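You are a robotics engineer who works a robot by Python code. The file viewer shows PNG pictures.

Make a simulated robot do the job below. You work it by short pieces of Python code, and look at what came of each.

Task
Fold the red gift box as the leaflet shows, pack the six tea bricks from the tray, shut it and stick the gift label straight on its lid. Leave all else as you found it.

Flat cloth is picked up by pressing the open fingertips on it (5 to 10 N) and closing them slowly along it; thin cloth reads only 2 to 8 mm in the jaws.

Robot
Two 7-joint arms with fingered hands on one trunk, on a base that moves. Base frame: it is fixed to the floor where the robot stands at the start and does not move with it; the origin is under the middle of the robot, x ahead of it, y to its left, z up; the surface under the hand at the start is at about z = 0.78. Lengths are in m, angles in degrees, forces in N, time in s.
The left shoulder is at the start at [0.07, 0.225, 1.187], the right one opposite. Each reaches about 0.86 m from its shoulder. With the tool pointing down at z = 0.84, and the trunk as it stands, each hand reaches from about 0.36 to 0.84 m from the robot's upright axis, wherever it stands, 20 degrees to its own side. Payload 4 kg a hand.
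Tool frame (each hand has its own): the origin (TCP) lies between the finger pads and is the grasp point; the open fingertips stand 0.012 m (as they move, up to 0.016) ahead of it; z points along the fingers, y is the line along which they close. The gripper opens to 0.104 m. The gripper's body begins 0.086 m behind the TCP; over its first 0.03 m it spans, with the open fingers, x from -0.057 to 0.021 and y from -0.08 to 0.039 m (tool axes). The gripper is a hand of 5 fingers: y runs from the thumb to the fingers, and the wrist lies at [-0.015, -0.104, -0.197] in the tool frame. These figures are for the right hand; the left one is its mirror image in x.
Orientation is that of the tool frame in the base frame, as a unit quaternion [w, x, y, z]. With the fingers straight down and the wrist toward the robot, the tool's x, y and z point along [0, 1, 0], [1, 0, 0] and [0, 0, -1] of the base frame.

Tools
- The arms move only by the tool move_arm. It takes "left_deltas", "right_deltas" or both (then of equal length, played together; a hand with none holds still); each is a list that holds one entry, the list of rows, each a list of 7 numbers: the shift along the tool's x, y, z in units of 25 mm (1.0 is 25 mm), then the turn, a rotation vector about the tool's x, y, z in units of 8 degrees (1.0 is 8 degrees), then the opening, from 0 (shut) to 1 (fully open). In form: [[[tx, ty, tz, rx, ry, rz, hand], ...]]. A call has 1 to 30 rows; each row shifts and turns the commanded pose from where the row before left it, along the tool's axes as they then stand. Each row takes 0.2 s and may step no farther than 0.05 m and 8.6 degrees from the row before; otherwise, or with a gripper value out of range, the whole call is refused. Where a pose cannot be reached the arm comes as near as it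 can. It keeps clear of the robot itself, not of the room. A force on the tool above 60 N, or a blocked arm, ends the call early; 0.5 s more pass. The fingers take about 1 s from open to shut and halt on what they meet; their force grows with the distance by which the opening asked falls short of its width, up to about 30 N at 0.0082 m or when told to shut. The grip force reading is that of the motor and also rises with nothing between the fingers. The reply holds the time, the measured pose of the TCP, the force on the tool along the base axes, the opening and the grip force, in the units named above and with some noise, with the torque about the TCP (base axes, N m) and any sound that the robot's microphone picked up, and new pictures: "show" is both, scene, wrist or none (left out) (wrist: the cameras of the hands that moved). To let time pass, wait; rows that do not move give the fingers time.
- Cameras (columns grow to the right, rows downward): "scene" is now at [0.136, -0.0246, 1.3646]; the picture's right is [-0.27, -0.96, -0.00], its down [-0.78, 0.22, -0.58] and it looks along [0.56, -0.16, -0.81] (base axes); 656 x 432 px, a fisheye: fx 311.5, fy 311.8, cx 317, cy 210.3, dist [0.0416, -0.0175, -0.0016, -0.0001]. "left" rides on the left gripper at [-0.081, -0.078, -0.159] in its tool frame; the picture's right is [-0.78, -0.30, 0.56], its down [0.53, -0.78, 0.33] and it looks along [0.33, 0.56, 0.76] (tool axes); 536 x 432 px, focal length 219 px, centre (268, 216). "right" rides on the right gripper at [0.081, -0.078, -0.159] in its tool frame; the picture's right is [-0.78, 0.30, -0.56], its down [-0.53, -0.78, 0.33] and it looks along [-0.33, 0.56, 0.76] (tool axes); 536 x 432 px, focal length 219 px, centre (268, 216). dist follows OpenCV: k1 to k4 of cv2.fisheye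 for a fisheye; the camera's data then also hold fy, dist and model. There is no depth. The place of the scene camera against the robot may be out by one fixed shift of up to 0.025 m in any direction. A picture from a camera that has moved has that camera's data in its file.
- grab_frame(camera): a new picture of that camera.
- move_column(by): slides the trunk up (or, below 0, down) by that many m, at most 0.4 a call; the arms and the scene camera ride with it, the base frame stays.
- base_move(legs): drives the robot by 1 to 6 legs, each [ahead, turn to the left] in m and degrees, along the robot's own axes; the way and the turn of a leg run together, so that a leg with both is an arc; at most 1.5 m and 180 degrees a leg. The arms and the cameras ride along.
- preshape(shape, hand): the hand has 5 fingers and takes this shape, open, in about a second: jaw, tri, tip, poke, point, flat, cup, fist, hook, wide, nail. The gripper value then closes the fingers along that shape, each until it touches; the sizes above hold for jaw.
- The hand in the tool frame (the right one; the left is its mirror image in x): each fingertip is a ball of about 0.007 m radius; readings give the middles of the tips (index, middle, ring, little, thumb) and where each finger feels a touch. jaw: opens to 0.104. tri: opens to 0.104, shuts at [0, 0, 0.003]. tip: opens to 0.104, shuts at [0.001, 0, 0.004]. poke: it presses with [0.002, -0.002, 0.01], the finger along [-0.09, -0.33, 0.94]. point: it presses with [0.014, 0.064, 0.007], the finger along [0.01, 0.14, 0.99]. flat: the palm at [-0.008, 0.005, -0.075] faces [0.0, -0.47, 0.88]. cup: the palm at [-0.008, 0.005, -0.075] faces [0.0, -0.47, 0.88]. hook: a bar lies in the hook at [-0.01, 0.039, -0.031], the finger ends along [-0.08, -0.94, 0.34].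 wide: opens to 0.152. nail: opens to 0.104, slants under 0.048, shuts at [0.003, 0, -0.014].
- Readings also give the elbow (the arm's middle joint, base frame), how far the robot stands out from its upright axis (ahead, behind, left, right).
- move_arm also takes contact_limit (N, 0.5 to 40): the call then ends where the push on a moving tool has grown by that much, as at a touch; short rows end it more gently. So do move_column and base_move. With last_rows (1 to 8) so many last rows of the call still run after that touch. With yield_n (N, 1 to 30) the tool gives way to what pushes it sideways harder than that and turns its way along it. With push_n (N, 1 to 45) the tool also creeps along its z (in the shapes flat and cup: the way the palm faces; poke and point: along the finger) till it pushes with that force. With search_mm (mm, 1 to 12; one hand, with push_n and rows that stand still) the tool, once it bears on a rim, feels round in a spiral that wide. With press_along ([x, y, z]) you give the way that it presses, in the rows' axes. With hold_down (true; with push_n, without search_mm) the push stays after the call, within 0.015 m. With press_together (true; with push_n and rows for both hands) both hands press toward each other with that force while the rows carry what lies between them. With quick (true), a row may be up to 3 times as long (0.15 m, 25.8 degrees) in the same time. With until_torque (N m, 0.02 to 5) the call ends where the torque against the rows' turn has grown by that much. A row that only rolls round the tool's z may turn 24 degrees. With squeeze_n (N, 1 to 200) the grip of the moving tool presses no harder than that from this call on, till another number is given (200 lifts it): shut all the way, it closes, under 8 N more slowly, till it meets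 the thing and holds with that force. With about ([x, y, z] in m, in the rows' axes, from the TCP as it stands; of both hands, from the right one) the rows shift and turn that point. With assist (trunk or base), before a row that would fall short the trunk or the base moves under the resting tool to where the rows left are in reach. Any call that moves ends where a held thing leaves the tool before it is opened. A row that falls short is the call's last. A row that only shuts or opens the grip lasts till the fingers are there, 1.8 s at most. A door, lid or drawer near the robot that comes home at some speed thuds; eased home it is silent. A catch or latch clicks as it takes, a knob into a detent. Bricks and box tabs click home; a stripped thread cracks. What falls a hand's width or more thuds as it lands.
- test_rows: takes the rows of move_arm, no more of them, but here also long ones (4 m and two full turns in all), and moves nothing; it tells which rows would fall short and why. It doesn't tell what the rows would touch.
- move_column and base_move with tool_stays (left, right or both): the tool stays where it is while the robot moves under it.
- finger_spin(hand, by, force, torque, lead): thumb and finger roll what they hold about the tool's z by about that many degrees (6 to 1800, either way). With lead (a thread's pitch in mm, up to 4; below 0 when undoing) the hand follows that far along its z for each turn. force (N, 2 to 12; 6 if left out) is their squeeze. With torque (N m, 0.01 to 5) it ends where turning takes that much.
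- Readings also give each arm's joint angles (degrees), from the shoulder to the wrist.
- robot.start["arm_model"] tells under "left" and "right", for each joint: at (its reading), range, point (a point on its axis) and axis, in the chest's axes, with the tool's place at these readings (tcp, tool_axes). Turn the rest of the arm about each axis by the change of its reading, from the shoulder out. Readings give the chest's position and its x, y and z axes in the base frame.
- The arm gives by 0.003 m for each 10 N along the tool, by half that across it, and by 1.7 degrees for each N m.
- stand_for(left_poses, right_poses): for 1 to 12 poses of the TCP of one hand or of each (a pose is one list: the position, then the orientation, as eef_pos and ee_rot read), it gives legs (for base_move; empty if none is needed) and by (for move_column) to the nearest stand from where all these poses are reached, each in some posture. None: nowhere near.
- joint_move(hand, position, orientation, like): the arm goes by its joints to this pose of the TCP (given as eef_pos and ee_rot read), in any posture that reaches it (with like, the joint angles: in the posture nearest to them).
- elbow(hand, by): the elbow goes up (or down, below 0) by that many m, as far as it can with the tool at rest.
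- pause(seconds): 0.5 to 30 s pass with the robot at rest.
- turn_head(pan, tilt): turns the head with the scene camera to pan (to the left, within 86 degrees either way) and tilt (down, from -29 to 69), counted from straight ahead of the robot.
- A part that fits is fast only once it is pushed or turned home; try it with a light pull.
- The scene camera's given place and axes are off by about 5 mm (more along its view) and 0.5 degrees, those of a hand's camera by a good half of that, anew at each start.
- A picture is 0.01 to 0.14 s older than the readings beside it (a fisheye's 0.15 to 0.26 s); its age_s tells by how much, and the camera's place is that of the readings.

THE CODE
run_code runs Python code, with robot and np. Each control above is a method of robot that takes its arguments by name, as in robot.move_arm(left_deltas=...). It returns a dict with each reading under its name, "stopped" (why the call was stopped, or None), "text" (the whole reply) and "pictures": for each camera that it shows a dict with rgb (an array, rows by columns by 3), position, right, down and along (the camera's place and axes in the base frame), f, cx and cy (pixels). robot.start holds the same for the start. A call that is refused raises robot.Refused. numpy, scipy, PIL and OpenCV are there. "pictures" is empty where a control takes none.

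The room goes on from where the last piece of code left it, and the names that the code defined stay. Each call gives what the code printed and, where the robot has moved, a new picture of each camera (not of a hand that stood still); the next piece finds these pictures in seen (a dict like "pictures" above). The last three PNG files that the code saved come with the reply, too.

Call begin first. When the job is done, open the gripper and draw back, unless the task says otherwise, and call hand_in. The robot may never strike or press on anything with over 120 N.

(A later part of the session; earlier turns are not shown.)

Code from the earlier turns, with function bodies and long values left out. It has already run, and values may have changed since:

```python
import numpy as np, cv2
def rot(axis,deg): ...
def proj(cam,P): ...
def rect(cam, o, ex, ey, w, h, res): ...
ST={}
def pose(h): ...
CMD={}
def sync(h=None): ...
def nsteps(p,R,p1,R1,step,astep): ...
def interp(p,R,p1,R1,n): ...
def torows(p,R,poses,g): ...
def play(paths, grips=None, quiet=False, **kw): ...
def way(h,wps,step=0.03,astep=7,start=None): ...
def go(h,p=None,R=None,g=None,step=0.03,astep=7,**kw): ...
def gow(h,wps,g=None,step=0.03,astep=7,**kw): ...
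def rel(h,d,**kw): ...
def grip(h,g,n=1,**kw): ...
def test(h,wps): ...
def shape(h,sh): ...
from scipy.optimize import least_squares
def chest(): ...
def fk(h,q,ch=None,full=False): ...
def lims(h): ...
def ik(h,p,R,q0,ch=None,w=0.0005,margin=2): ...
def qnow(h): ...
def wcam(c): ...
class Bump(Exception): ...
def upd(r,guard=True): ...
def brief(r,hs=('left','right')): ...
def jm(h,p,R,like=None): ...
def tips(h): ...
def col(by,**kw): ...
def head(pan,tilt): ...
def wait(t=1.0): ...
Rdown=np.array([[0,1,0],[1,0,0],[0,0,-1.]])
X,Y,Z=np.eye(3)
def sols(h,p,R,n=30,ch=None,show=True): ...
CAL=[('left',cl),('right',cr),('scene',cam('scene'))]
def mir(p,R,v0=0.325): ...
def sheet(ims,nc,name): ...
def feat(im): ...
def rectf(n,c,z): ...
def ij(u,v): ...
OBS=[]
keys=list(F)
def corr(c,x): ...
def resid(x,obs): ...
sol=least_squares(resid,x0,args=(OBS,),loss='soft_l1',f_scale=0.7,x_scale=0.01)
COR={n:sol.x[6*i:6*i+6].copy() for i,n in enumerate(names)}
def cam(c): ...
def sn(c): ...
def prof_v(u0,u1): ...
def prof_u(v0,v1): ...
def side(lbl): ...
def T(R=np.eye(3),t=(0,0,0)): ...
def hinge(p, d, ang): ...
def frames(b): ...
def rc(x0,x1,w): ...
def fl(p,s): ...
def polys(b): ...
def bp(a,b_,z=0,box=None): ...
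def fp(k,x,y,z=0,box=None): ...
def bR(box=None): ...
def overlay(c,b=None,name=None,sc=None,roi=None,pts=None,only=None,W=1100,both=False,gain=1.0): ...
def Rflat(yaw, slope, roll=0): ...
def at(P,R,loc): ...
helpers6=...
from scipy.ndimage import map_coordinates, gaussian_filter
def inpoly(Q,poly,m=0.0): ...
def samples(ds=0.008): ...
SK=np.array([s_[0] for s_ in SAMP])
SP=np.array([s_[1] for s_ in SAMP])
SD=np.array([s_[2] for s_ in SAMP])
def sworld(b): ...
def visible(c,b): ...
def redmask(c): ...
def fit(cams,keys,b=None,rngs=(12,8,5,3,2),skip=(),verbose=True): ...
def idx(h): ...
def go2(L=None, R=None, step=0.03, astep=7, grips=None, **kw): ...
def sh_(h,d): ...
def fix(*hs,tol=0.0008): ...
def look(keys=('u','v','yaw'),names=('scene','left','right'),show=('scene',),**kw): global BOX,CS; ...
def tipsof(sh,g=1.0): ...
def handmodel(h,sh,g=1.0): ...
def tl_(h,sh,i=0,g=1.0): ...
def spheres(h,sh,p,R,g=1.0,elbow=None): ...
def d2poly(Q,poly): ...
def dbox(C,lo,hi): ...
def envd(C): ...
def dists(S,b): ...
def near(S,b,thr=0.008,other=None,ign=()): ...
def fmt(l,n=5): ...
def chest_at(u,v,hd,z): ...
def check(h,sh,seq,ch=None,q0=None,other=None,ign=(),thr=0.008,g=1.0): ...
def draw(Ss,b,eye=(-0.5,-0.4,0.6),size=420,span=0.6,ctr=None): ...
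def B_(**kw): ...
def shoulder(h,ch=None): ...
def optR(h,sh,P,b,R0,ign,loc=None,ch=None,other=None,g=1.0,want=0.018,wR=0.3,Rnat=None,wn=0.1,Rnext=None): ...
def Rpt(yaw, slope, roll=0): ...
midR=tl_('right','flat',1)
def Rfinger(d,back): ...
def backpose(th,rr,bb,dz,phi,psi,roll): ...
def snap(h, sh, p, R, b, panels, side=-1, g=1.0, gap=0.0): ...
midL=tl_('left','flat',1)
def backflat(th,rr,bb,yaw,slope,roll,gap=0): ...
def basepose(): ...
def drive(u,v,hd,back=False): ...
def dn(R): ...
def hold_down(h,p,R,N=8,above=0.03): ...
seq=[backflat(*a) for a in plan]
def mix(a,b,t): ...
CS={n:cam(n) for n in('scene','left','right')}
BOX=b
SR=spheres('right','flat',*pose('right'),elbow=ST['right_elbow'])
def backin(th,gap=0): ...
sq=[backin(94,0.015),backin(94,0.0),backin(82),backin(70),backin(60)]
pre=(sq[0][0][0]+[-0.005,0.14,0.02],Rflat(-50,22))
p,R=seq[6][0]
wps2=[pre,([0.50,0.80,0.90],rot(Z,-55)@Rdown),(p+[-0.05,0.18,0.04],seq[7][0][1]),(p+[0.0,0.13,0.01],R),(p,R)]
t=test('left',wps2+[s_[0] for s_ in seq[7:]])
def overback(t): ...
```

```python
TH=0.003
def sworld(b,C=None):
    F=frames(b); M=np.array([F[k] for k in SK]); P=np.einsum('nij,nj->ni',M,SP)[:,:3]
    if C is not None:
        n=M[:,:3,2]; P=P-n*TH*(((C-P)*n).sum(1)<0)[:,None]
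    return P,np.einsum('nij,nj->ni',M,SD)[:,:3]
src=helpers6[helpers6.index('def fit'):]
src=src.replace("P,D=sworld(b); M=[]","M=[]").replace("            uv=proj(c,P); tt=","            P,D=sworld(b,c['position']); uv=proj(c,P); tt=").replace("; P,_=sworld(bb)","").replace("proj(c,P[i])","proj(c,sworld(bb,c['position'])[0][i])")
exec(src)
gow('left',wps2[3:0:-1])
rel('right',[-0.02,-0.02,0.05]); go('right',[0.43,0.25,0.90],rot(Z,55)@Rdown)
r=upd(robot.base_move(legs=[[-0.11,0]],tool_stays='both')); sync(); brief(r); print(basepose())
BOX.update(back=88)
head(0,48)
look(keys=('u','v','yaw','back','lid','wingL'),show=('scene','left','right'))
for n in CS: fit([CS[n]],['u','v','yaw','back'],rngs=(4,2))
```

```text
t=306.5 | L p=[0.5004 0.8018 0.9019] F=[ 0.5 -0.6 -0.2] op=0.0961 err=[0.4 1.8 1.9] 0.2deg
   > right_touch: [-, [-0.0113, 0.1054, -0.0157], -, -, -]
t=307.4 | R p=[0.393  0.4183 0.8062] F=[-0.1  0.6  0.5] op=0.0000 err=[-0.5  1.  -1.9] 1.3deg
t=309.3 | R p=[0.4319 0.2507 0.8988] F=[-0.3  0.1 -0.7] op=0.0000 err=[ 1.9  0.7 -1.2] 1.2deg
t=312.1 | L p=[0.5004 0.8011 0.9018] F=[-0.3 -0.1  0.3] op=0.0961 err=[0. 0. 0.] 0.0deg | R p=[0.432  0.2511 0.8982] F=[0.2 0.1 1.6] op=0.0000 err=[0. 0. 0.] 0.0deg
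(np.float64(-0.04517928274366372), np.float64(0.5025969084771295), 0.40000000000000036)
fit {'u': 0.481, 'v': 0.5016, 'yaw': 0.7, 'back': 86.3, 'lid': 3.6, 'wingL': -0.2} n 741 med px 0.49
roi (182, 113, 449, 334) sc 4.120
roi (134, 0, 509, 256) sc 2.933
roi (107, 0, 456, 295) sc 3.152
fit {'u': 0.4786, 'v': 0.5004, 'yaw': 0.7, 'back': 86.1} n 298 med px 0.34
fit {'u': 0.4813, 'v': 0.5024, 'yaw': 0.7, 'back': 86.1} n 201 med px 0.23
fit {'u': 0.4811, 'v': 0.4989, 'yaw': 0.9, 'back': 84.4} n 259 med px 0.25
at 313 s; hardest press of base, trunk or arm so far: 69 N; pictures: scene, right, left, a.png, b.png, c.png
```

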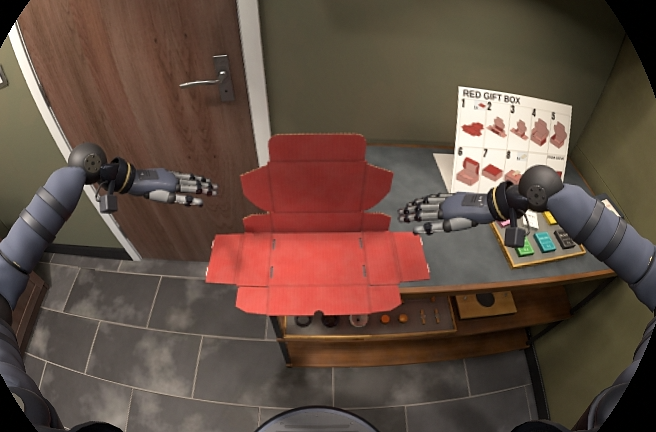

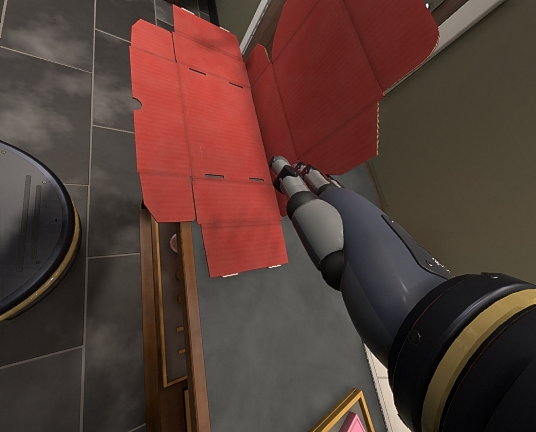

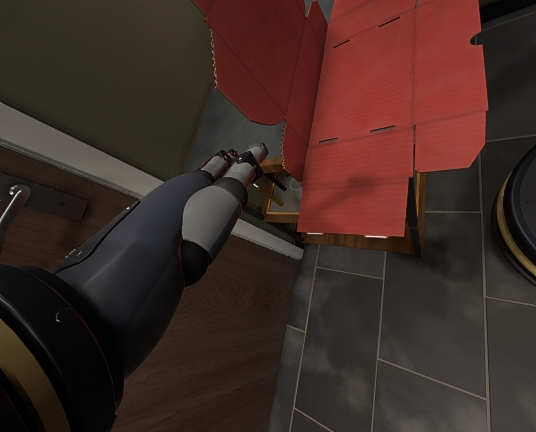

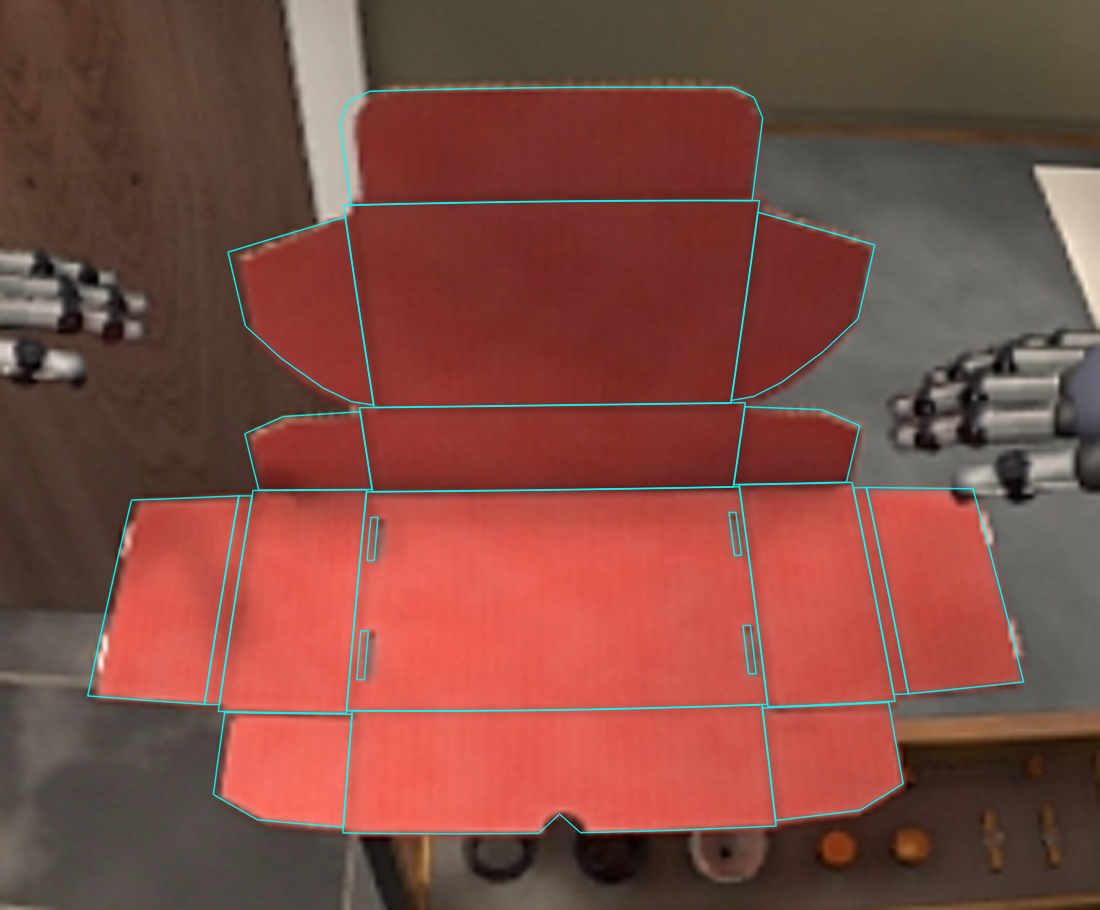

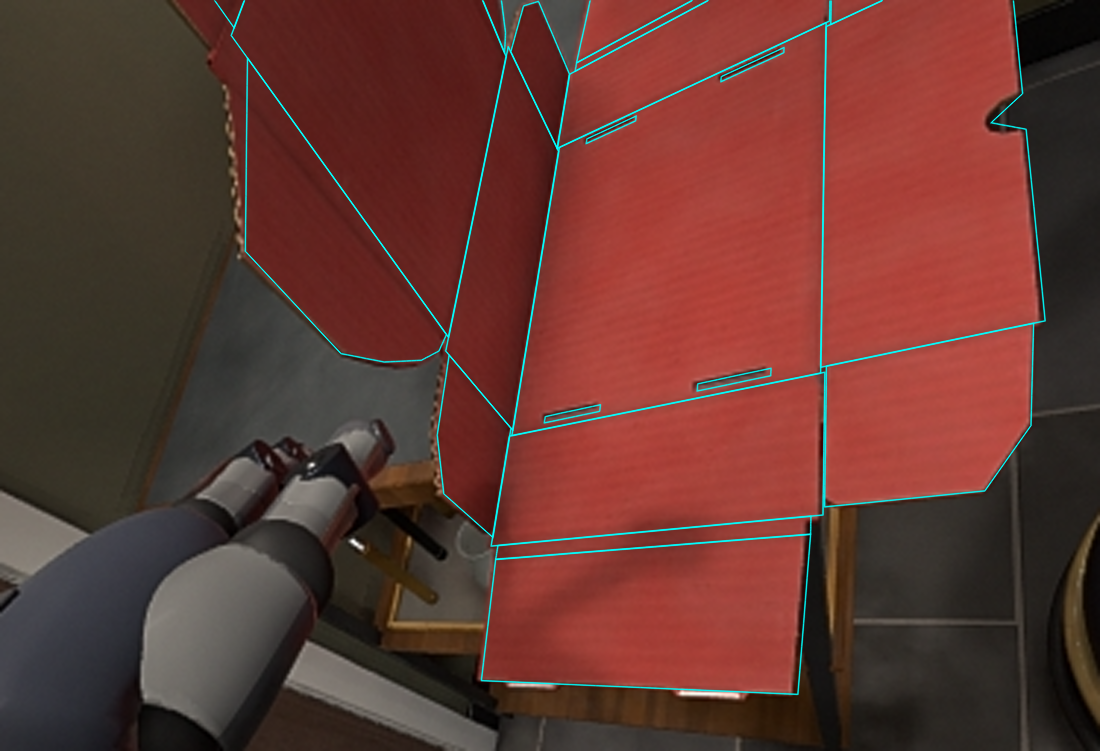

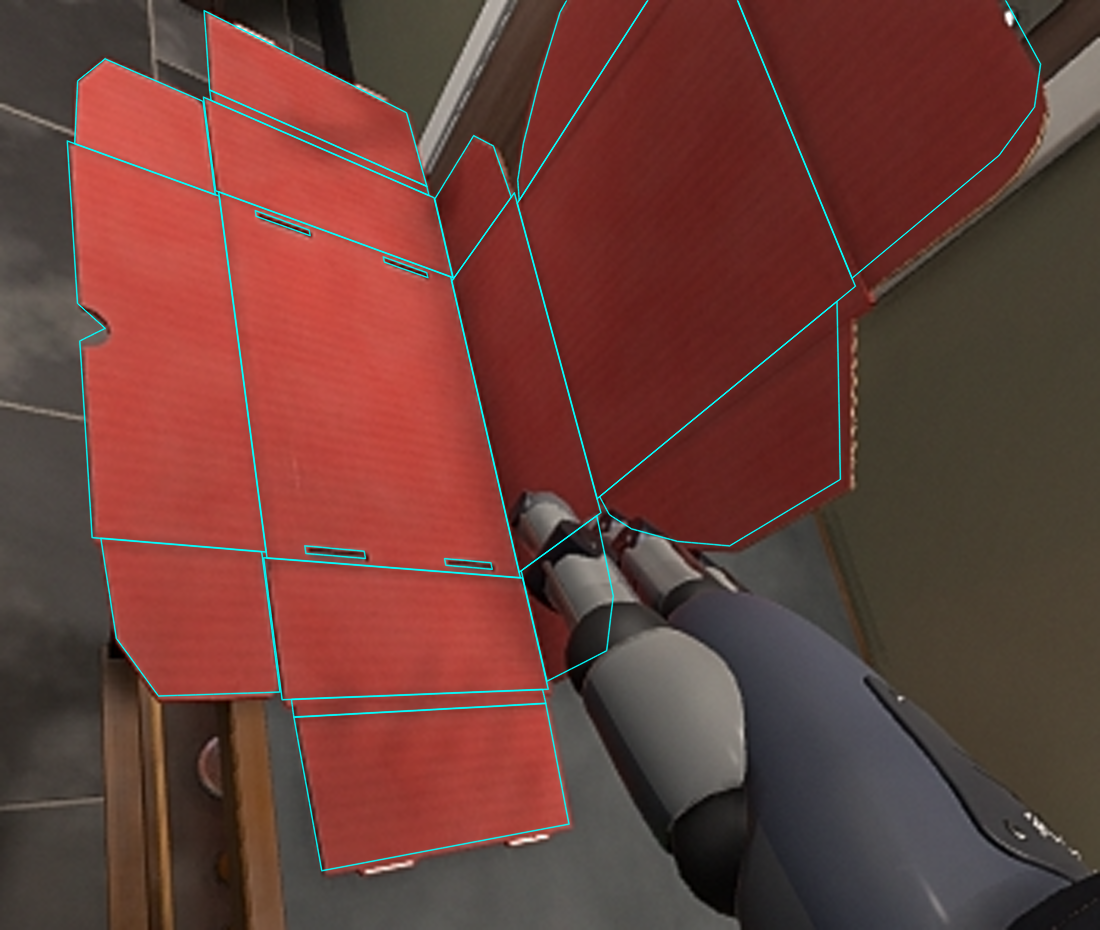

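```python
bh=fit([CS['left'],CS['right']],['u','v','yaw','back','lid','wingL','wingR','flap','front','sideL'],B_(back=85.5,lid=1),rngs=(6,4,2,2))
def matches(c,b,rg):
    im=c['rgb'].astype(np.float32); ch2=gaussian_filter((im[...,0]-im[...,1])/(im[...,0]+im[...,1]+20),0.6)
    P,D=sworld(b,c['position']); ok=visible(c,b); uv=proj(c,P); tt=proj(c,P+D*0.001)-uv
    idx=np.where(ok)[0]; n=np.column_stack([-tt[idx,1],tt[idx,0]]); n/=np.linalg.norm(n,axis=1,keepdims=True)
    ss=np.arange(-rg,rg+.01,0.25); Q=uv[idx,None]+n[:,None]*ss[None,:,None]
    G=np.abs(np.gradient(map_coordinates(ch2,[Q[...,1],Q[...,0]],order=1,mode='nearest'),0.25,axis=1)); j=G.argmax(1); good=(G.max(1)>0.04)&(j>0)&(j<len(ss)-1)
    return P[idx[good]],n[good],Q[np.arange(len(idx)),j][good]
raw=wcam(robot.grab_frame(camera='scene')['pictures']['scene'])
Pt=sol.x[18:].reshape(-1,3); so=[o for o in OBS if CAL[o[0]][0]=='scene']
x=COR['scene'].copy()
for rg in(6,4,3):
    P,n,Q=matches(corr(raw,x),bh,rg)
    def f(x):
        c=corr(raw,x); cc={ci:corr(CAL[ci][1],x) for ci in set(o[0] for o in so)}
        return np.r_[((proj(c,P)-Q)*n).sum(1),np.ravel([proj(cc[ci],Pt[keys.index(k)])[0]-uv for ci,k,uv in so])*0.7]
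    x=least_squares(f,x,loss='cauchy',f_scale=0.7,x_scale=0.01).x; e=np.abs(f(x)); print(x[:3]*1000,np.degrees(x[3:]),np.median(e[:len(P)]),np.median(e[len(P):]))
COR['scene']=x; BOX=bh
overlay(corr(raw,x),name='a.png');
```

```text
fit {'u': 0.4812, 'v': 0.5022, 'yaw': 0.8, 'back': 86.0, 'lid': 0.3, 'wingL': 6.0, 'wingR': -5.3, 'flap': -12.4, 'front': 0.4, 'sideL': 0.7} n 458 med px 0.26
[ -9.7054  -9.6253 -10.9769] [-0.668   0.7863  0.1137] 0.6166804349054523 0.27169042690144635
[ -9.2926 -10.0471 -10.9051] [-0.6918  0.7606  0.1372] 0.5420206139435937 0.27892859633702755
[ -8.9611 -10.3661 -10.9953] [-0.7118  0.7407  0.1514] 0.5177818045264185 0.277821454725138
roi (183, 109, 449, 336) sc 4.135
at 313 s; hardest press of base, trunk or arm so far: 69 N; pictures: a.png
```

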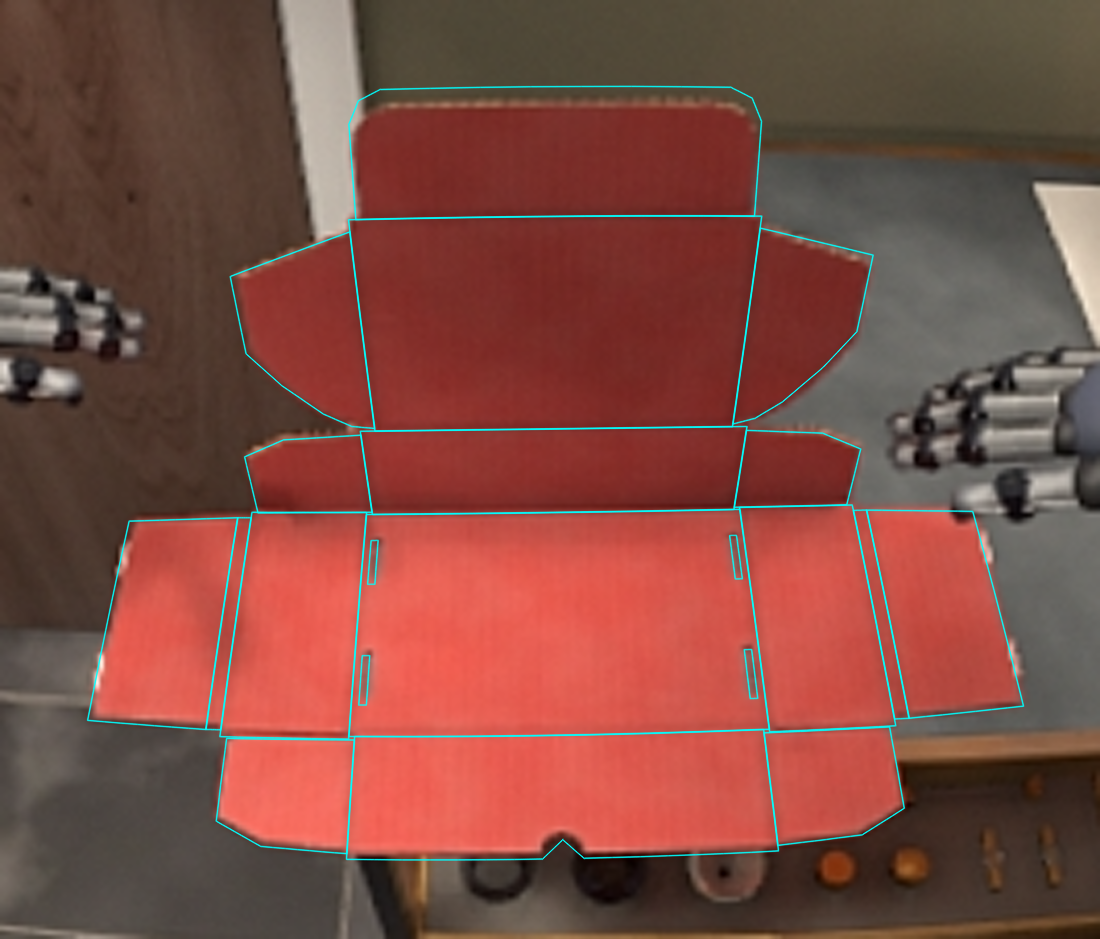

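```python
bh=fit([CS['left'],CS['right']],['u','v','yaw','back','lid','wingL'],B_(back=85.5,lid=0,flap=0,wingR=0,front=0,sideL=0),rngs=(4,2,2))
for rg in(6,4,3):
    P,n,Q=matches(corr(raw,x),bh,rg)
    x=least_squares(f,x,loss='cauchy',f_scale=0.7,x_scale=0.01).x; e=np.abs(f(x)); print(x[:3]*1000,np.degrees(x[3:]),np.median(e[:len(P)]),np.median(e[len(P):]))
COR['scene']=x; BOX=bh
overlay(corr(raw,x),name='a.png');
# holding pose for the left hand
Rl=rot(Y,-8)@rot(Z,-80)@Rdown
holdL=at(bp(-0.002,0.0,0.006),Rl,[0,0,0.003])
qL=ik('left',*holdL,qnow('left'))[0]; SL=spheres('left','jaw',*holdL,elbow=fk('left',qL,None,True)[2][3])
print(np.round(qL),fmt(near(SL,B_(front=126),0.025),12))
def frontflat(th,rr,yaw,slope,gap=0,roll=0):
    b=B_(front=th); R=Rflat(yaw,slope,roll); P=fp('front',rr,0.025,-0.012,b)
    ps,info=snap('right','flat',*at(P,R,midR),b,['front','earFL','earFR'],gap=gap); print(th,info[1:],round(info[0],3))
    return ps,b
fs=[frontflat(*a) for a in [(0,0.041,20,-8,0.008),(10,0.041,20,-8),(25,0.043,20,-5),(40,0.048,18,0),(55,0.052,15,3),(70,0.054,15,6),(90,0.054,15,12),(105,0.054,15,20),(118,0.054,15,26),(130,0.054,15,32)]]
out=check('right','flat',fs,other=SL,thr=0.012,ign=[('front','')])
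sheet([draw([SL,out[i][0]],out[i][1],eye=(-0.2,-0.8,0.4),span=0.7) for i in(0,4,9)],3,'b.png')
```

```text
fit {'u': 0.4813, 'v': 0.5018, 'yaw': 0.8, 'back': 86.0, 'lid': -0.3, 'wingL': 6.7} n 461 med px 0.25
[ -5.0315 -12.0339 -12.2419] [-0.8195  0.5105  0.1909] 0.550592767186726 0.2761346727961509
[ -5.8206 -11.6416 -12.383 ] [-0.7949  0.5559  0.1823] 0.5793491269033827 0.26299035693774897
[ -5.7677 -12.0302 -12.3921] [-0.8192  0.5499  0.1859] 0.5421141459255177 0.2647380483126227
roi (184, 112, 449, 336) sc 4.151
[ 48.  25. -64.  91.  64. -57. -30.] base/thumb3:-2 base/index3:-1 table/thumb3:0 base/middle3:1 table/index3:1 front/thumb1:2 table/middle3:3 front/thumb2:4 base/ring3:7 table/ring3:10 base/index2:14 front/index1:15
0 ('front', 'index2', array([0.0715, 0.0125])) -0.005
10 ('front', 'index2', array([0.0724, 0.0125])) 0.001
25 ('front', 'middle3', array([0.043, 0.025])) 0.003
40 ('front', 'middle3', array([0.048, 0.025])) 0.002
55 ('front', 'middle3', array([0.052, 0.025])) 0.003
70 ('front', 'middle3', array([0.054, 0.025])) 0.002
90 ('front', 'middle3', array([0.054, 0.025])) 0.002
105 ('front', 'middle3', array([0.054, 0.025])) 0.002
118 ('front', 'middle3', array([0.054, 0.025])) 0.003
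130 ('front', 'middle3', array([0.054, 0.025])) 0.003
0 ik 0mm [ -4  35 -68 108 107  48 -83] | 
1 ik 0mm [ -5  36 -68 112 110  49 -87] | 
2 ik 0mm [ -4  38 -68 118 118  51 -95] | 
3 ik 0mm [  -3   37  -69  125  129   58 -105] | 
4 ik 0mm [  -2   34  -68  128  135   65 -112] | 
5 ik 0mm [   1   34  -67  132  143   69 -117] | 
6 ik 0mm [   6   32  -64  134  156   77 -124] | 
7 ik 0mm [ -16    2  -33  135  162   76 -168] | 
8 ik 2mm [ -10   -2  -33  133  162   87 -170] | 
9 ik 4mm [  -4   -5  -33  130  162   97 -170] |
at 313 s; hardest press of base, trunk or arm so far: 69 N; pictures: a.png, b.png
```

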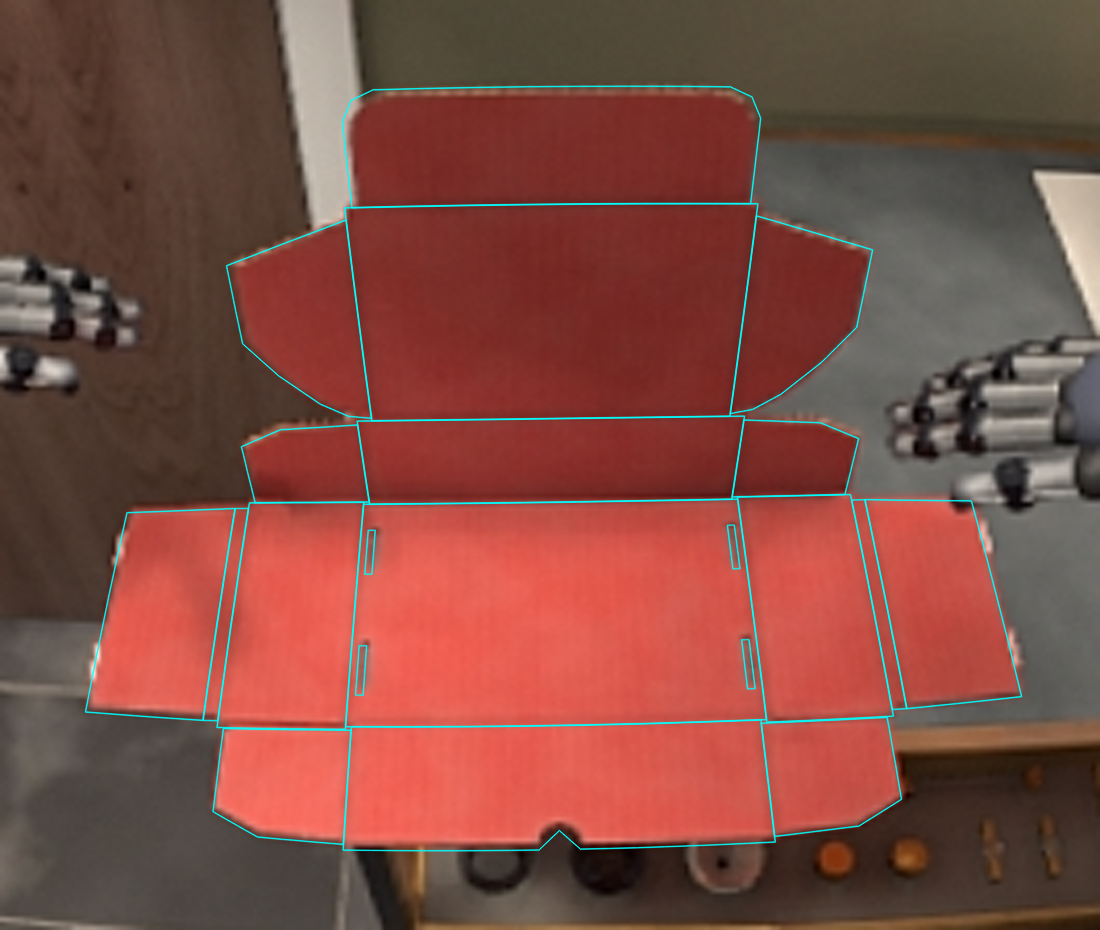

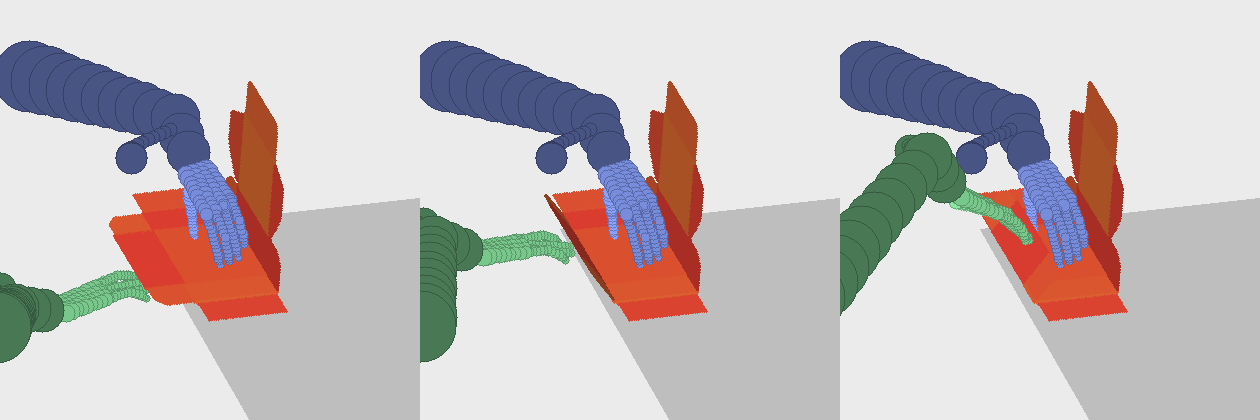

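```python
shape('left','jaw')
col(0.05)
Rl=rot(Y,-4)@rot(Z,-82)@Rdown
holdL=at(bp(0.006,0.0,0.006),Rl,[0,0,0.003])
qL=ik('left',*holdL,qnow('left'))[0]; SL=spheres('left','jaw',*holdL,elbow=fk('left',qL,None,True)[2][3])
print(np.round(qL),fmt(near(SL,B_(front=126),0.025),12))
w=[(holdL[0]+[-0.03,0.15,0.08],Rl),(holdL[0]+[-0.02,0,0.05],Rl),(holdL[0]+[0,0,0.03],Rl)]
check('left','jaw',[(x,BOX) for x in way('left',w,0.06,20)],thr=0.02)
test('left',w+[holdL])
fs=[frontflat(*a) for a in [(0,0.041,28,-8,0.008),(10,0.041,28,-8),(25,0.043,28,-5),(40,0.048,28,0),(55,0.052,28,3),(70,0.054,28,6),(90,0.054,28,10),(105,0.054,28,15),(118,0.054,28,20),(130,0.054,28,25)]]
p,R=fs[0][0]; preR=[(p+[-0.05,-0.06,0.13],R),(p+[-0.055,-0.02,0.0],R)]
out=check('right','flat',[(x,BOX) for x in way('right',preR,0.06,20)]+fs,other=SL,thr=0.012)
test('right',preR+[x[0] for x in fs])
```

```text
t=314.1 | L p=[0.4999 0.8012 0.902 ] F=[-0.1  0.5  0.6] op=0.0988 err=[-0.4  0.1  0.2] 0.1deg
t=315.3 | L p=[0.4999 0.8011 0.9514] F=[-0.1 -0.2  0.3] op=0.0993 err=[0. 0. 0.] 0.0deg | R p=[0.4312 0.2506 0.9489] F=[-0.4 -0.1 -0.6] op=0.0000 err=[0. 0. 0.] 0.0deg
[ 47.  22. -65.  79.  71. -56. -41.] base/index3:-2 base/thumb3:-2 base/middle3:-1 table/index3:1 table/thumb3:1 table/middle3:2 base/ring3:5 table/ring3:7 back/little3:12 back/little2:13 base/index2:14 front/thumb1:15
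0 ik 0mm [ 47  56 -47  97  89 -65 -37] | 
1 ik 0mm [ 45  52 -51  99  86 -64 -41] | wingL/little3:18 wingL/little2:19
2 ik 0mm [ 45  46 -54  99  84 -64 -46] | 
3 ik 0mm [ 46  39 -57  98  78 -63 -40] | 
4 ik 0mm [ 47  32 -60  95  73 -62 -36] | 
5 ik 0mm [ 48  25 -62  90  68 -61 -33] | 
6 ik 0mm [ 48  22 -62  83  70 -60 -38] | back/little3:14 lid/little3:15 lid/little2:16 back/little2:17 lid/little1:19
every row is in reach
left fingertips at the last pose, as now bent (base frame): [[0.585, 0.312, 0.787], [0.601, 0.305, 0.789], [0.617, 0.302, 0.794], [0.632, 0.303, 0.815], [0.604, 0.424, 0.79]]
0 ('front', 'little2', array([0.0704, 0.0863])) -0.006
10 ('front', 'little2', array([0.0713, 0.0863])) -0.0
25 ('front', 'middle3', array([0.043, 0.025])) 0.003
40 ('front', 'middle3', array([0.048, 0.025])) 0.002
55 ('front', 'ring3', array([0.0512, 0.0495])) 0.002
70 ('front', 'ring3', array([0.0538, 0.0495])) 0.002
90 ('front', 'ring3', array([0.0547, 0.0495])) 0.002
105 ('front', 'ring3', array([0.0557, 0.0494])) 0.002
118 ('front', 'middle3', array([0.054, 0.025])) 0.003
130 ('front', 'middle3', array([0.054, 0.025])) 0.003
0 ik 0mm [ 52  76 -70 125  73 -38  -2] | 
1 ik 0mm [ 33  78 -65 133  38 -28  27] | 
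2 ik 0mm [  2  72 -48 137  -3 -28  54] | 
3 ik 0mm [-20  60 -40 136 -36 -28  68] | 
4 ik 0mm [-31  49 -42 129 -75 -29  92] | 
5 ik 0mm [-28  44 -45 120 -85 -28 100] | 
6 ik 0mm [-24  40 -50 111 -94 -29 110] | 
7 ik 0mm [ -19   36  -55  100 -102  -32  119] | 
8 ik 0mm [-14  30 -52  97 -95 -26 112] | front/little2:8 front/index2:8 front/index3:8 front/little3:10 front/little1:11
9 ik 0mm [-15  31 -50 102 -89 -25 105] | front/little2:-0 front/little3:1 front/index2:1 front/index3:1 front/middle3:3
10 ik 0mm [-14  35 -53 109 -71 -28  89] | front/middle3:0 front/ring3:2 front/little2:2 front/little3:2 front/middle2:4
11 ik 0mm [ -9  39 -58 116 -52 -36  75] | front/middle3:-0 front/ring3:1 front/little2:5 front/little3:5 front/ring2:6
12 ik 0mm [ -5  41 -61 121 -41 -41  68] | front/ring3:-0 front/middle3:0 front/ring2:8 front/little3:8 front/middle2:9
13 ik 0mm [  0  42 -62 125 -32 -46  62] | front/ring3:-0 front/middle3:0 front/little3:9 front/ring2:11
14 ik 0mm [  6  42 -63 127 -20 -52  57] | front/ring3:0 front/middle3:1 front/little3:11
15 ik 0mm [ 12  42 -64 128  -9 -58  52] | front/ring3:0 front/middle3:0 front/little3:12
16 ik 0mm [ 17  40 -63 128   1 -64  48] | front/middle3:-0 front/ring3:1
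17 ik 0mm [ 21  39 -63 126   9 -69  45] | front/middle3:0 front/ring3:1
every row is in reach
right fingertips at the last pose, as now bent (base frame): [[0.531, 0.372, 0.836], [0.546, 0.352, 0.832], [0.542, 0.328, 0.836], [0.525, 0.303, 0.847], [0.485, 0.39, 0.857]]
at 315 s; hardest press of base, trunk or arm so far: 69 N; pictures: scene, right, left
```

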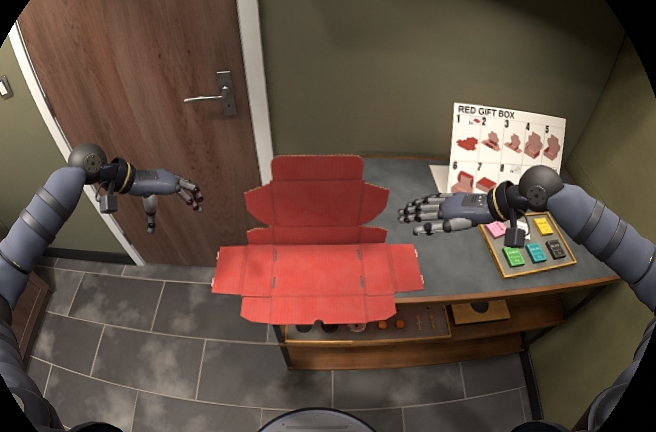

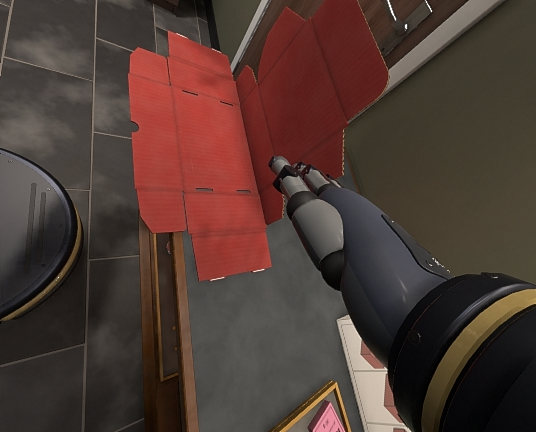

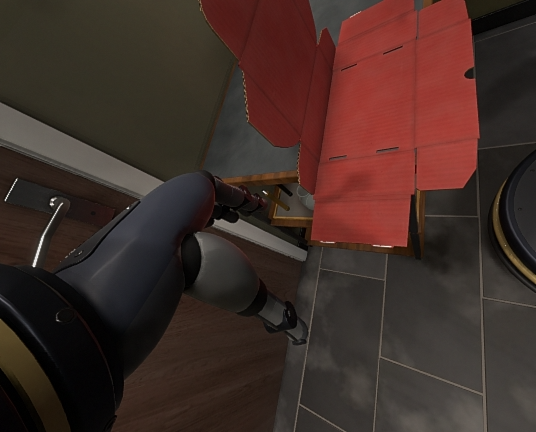

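```python
gow('left',w[:2]); hold_down('left',*holdL,N=15,above=0.025)
fs=[frontflat(*a) for a in [(0,0.041,28,-8,0.008),(10,0.041,28,-8),(25,0.042,28,-5),(40,0.046,28,0),(55,0.049,28,3),(70,0.05,28,6),(90,0.05,28,10),(105,0.05,28,15),(118,0.05,28,20),(130,0.05,28,25),(142,0.05,28,30)]]
gow('right',preR); fix('right'); go('right',*fs[0][0],step=0.012); print(tips('right'))
gow('right',[x[0] for x in fs[1:5]],step=0.006,astep=3)
r=grip('right',1.0,n=4); print(ST['left_mean force'],ST['right_mean force']); print(tips('right'))
BOX.update(front=50); look(keys=('u','v','yaw','front'),show=('scene','right'))
```

```text
t=318.6 | L p=[0.466  0.4997 0.8404] F=[0.2 0.1 0.2] op=0.0992 err=[-1.  -2.2 -1.1] 0.1deg
t=319.4 | L p=[0.4865 0.5012 0.8162] F=[-0.3 -0.3  0.3] op=0.0992 err=[-0.6 -0.7 -0.3] 0.3deg
t=320.0 | L p=[0.4877 0.5046 0.8161] F=[ 1.2  0.6 -0.8] op=0.0995 err=[ 0.6  2.7 -0.4] 0.3deg
t=323.6 | L p=[0.4887 0.5031 0.7922] F=[-1.8  4.6 14.2] op=0.0982 err=[ 1.6  1.2 -7.3] 1.0deg
   > left_touch: [-, [0.0072, 0.0615, 0.0103], -, -, [-0.0004, -0.0591, 0.0072]]
0 ('front', 'little2', array([0.0704, 0.0863])) -0.006
10 ('front', 'little2', array([0.0713, 0.0863])) -0.0
25 ('front', 'middle3', array([0.042, 0.025])) 0.003
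40 ('front', 'middle3', array([0.046, 0.025])) 0.002
55 ('front', 'ring3', array([0.0482, 0.0495])) 0.002
70 ('front', 'ring3', array([0.0498, 0.0495])) 0.002
90 ('front', 'ring3', array([0.0507, 0.0495])) 0.002
105 ('front', 'ring3', array([0.0517, 0.0494])) 0.002
118 ('front', 'middle3', array([0.05 , 0.025])) 0.003
130 ('front', 'middle3', array([0.05 , 0.025])) 0.002
142 ('front', 'middle3', array([0.05 , 0.025])) 0.003
t=327.6 | R p=[0.2443 0.4293 0.6826] F=[1.  0.3 0.2] op=0.0000 err=[ 0.1 -1.2  0.1] 0.3deg
   > left_touch: [-, [0.0063, 0.0624, 0.0118], -, -, [-0.0043, -0.0647, 0.0082]]
t=328.3 | R p=[0.2434 0.4318 0.6818] F=[ 0.   0.  -0.5] op=0.0000 err=[-0.8  1.2 -0.7] 0.5deg
   > left_touch: [-, [0.0067, 0.0618, 0.0108], -, -, [-0.0042, -0.0639, 0.008]]
t=329.7 | R p=[0.3001 0.4508 0.6843] F=[-0.2  0.   0.6] op=0.0000 err=[0.9 0.2 1.8] 0.5deg
   > left_touch: [-, [0.0061, 0.0614, 0.0122], -, -, [-0.0045, -0.0647, 0.0079]]
[[0.351  0.4902 0.7611]
 [0.3714 0.475  0.762 ]
 [0.3719 0.4506 0.7604]
 [0.3603 0.4205 0.7573]
 [0.299  0.4941 0.7561]]
t=333.2 | R p=[0.2914 0.4456 0.7557] F=[-1.8 -1.3 -6.1] op=0.0000 err=[-1.5  0.9 -2.5] 0.8deg
   > left_touch: [[-0.0068, 0.0563, 0.0098], [0.0064, 0.062, 0.0123], -, -, [-0.0041, -0.0643, 0.0079]]
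   > right_touch: [-, [-0.016, 0.1127, -0.0199], [-0.0377, 0.104, -0.0218], -, -]
t=334.2 | R p=[0.2919 0.4449 0.7567] F=[-3.2 -0.5 -6.4] op=0.0000 err=[-1.   0.2 -1.5] 0.8deg
   > left_touch: [[-0.0069, 0.0591, 0.0074], [0.008, 0.0633, 0.0113], -, -, [-0.0037, -0.0649, 0.0077]]
   > right_touch: [-, [-0.015, 0.1138, -0.0193], [-0.0366, 0.1031, -0.0268], -, -]
[0.41, 0.19, 15.47] [-3.63, -0.52, -6.23]
[[0.3552 0.4907 0.8194]
 [0.3752 0.4763 0.8184]
 [0.3762 0.4526 0.8185]
 [0.3644 0.4208 0.8203]
 [0.3032 0.4945 0.8233]]
fit {'u': 0.4876, 'v': 0.5007, 'yaw': 0.9, 'front': 48.2} n 419 med px 0.74
roi (191, 131, 443, 322) sc 4.365
roi (152, 0, 503, 335) sc 3.134
at 334 s; hardest press of base, trunk or arm so far: 69 N; pictures: scene, right, left, a.png, b.png
```

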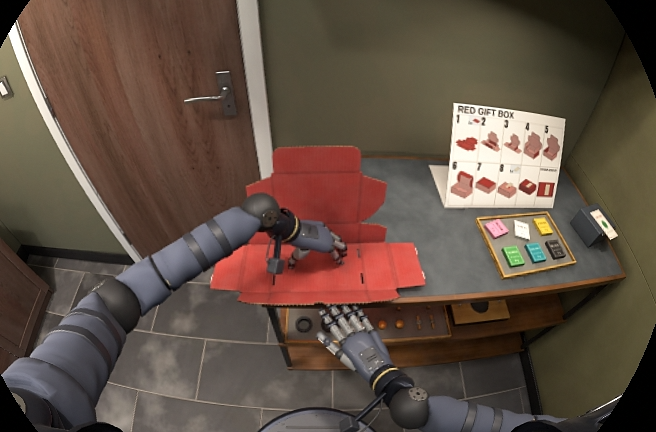

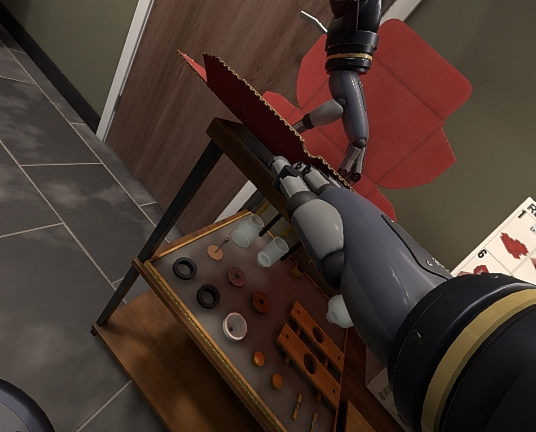

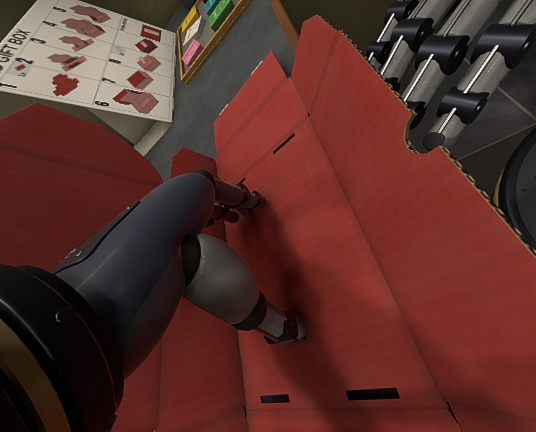

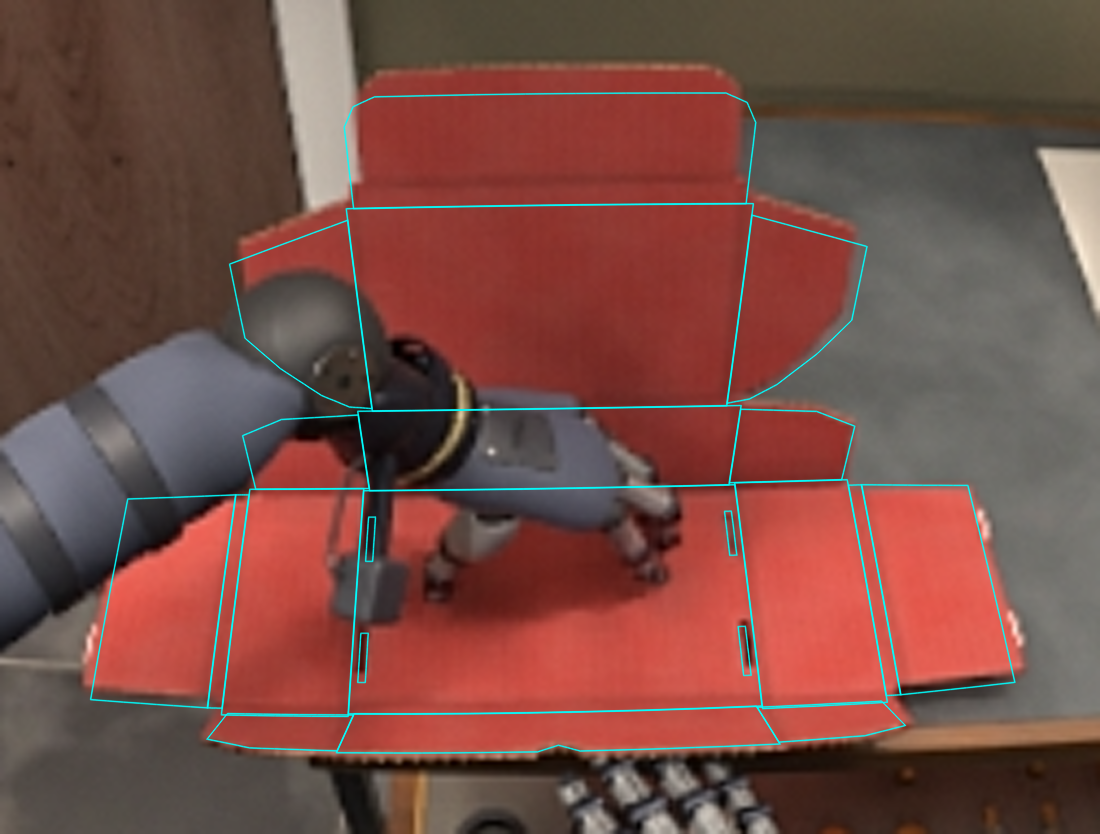

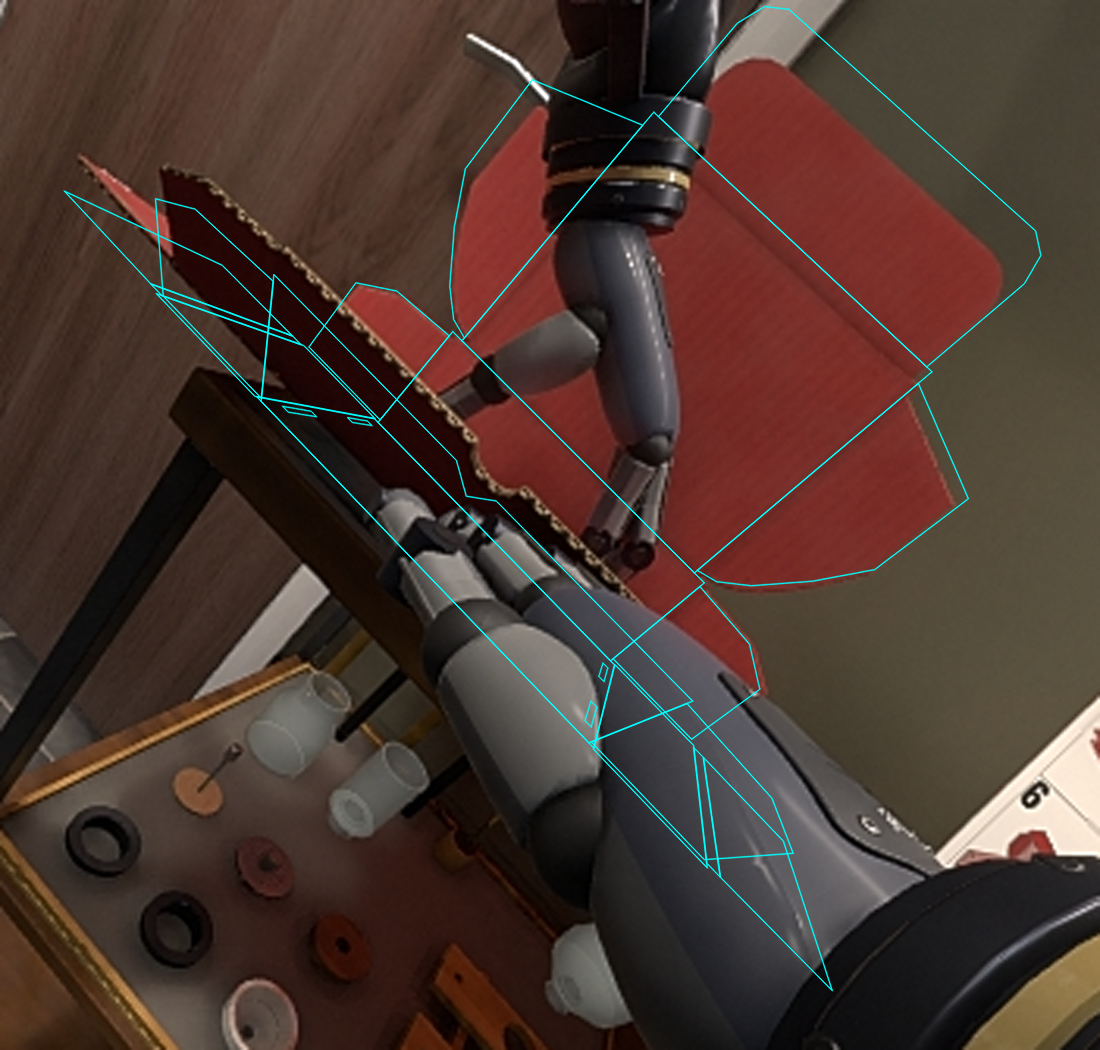

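```python
r=grip('left',1.0,n=12,push_n=24,press_along=dn(CMD['left'][1]),hold_down=True)
r=wait(0.5); print(ST['left_mean force'],ST['right_mean force'],tips('left'),tips('right'))
BOX.update(u=0.483,front=50); look(keys=('u','v','yaw','front'),show=('scene','right'))
```

```text
t=339.3 | L p=[0.4904 0.5006 0.7918] F=[ 1.6  1.7 24.1] op=0.0945 err=[ 1.7 -2.5 -0.4] 0.4deg
   > left_touch: [-, [0.0071, 0.0619, 0.0111], -, -, [-0.004, -0.0653, 0.0072]]
   > right_touch: [-, -, [-0.037, 0.1051, -0.0232], -, -]
t=339.9 | L p=[0.4903 0.5005 0.7922] F=[ 0.8  0.8 26. ] op=0.0944 err=[-0.1 -0.1  0.4] 0.4deg | R p=[0.2927 0.4468 0.7597] F=[-2.5  0.2 -0.5] op=0.0000 err=[-0.3  2.2  1.5] 0.7deg
   > left_touch: [-, [0.007, 0.0619, 0.0122], -, -, [-0.004, -0.0659, 0.0072]]
   > right_touch: [-, [-0.0152, 0.1143, -0.0191], [-0.0374, 0.1052, -0.0236], -, -]
[0.57, 1.9, 25.77] [-3.02, 0.85, -0.86] [[0.4925 0.4417 0.7905]
 [0.5099 0.4441 0.7917]
 [0.5254 0.445  0.7964]
 [0.539  0.4499 0.8175]
 [0.4806 0.5579 0.7891]] [[0.3544 0.4926 0.8239]
 [0.3744 0.4779 0.8236]
 [0.3758 0.4538 0.8232]
 [0.3637 0.4228 0.8248]
 [0.3023 0.4963 0.8267]]
fit {'u': 0.4848, 'v': 0.499, 'yaw': 1.1, 'front': 59.9} n 655 med px 0.51
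roi (192, 132, 443, 317) sc 4.382
roi (150, 0, 498, 342) sc 3.161
at 340 s; hardest press of base, trunk or arm so far: 69 N; pictures: scene, right, left, a.png, b.png
```

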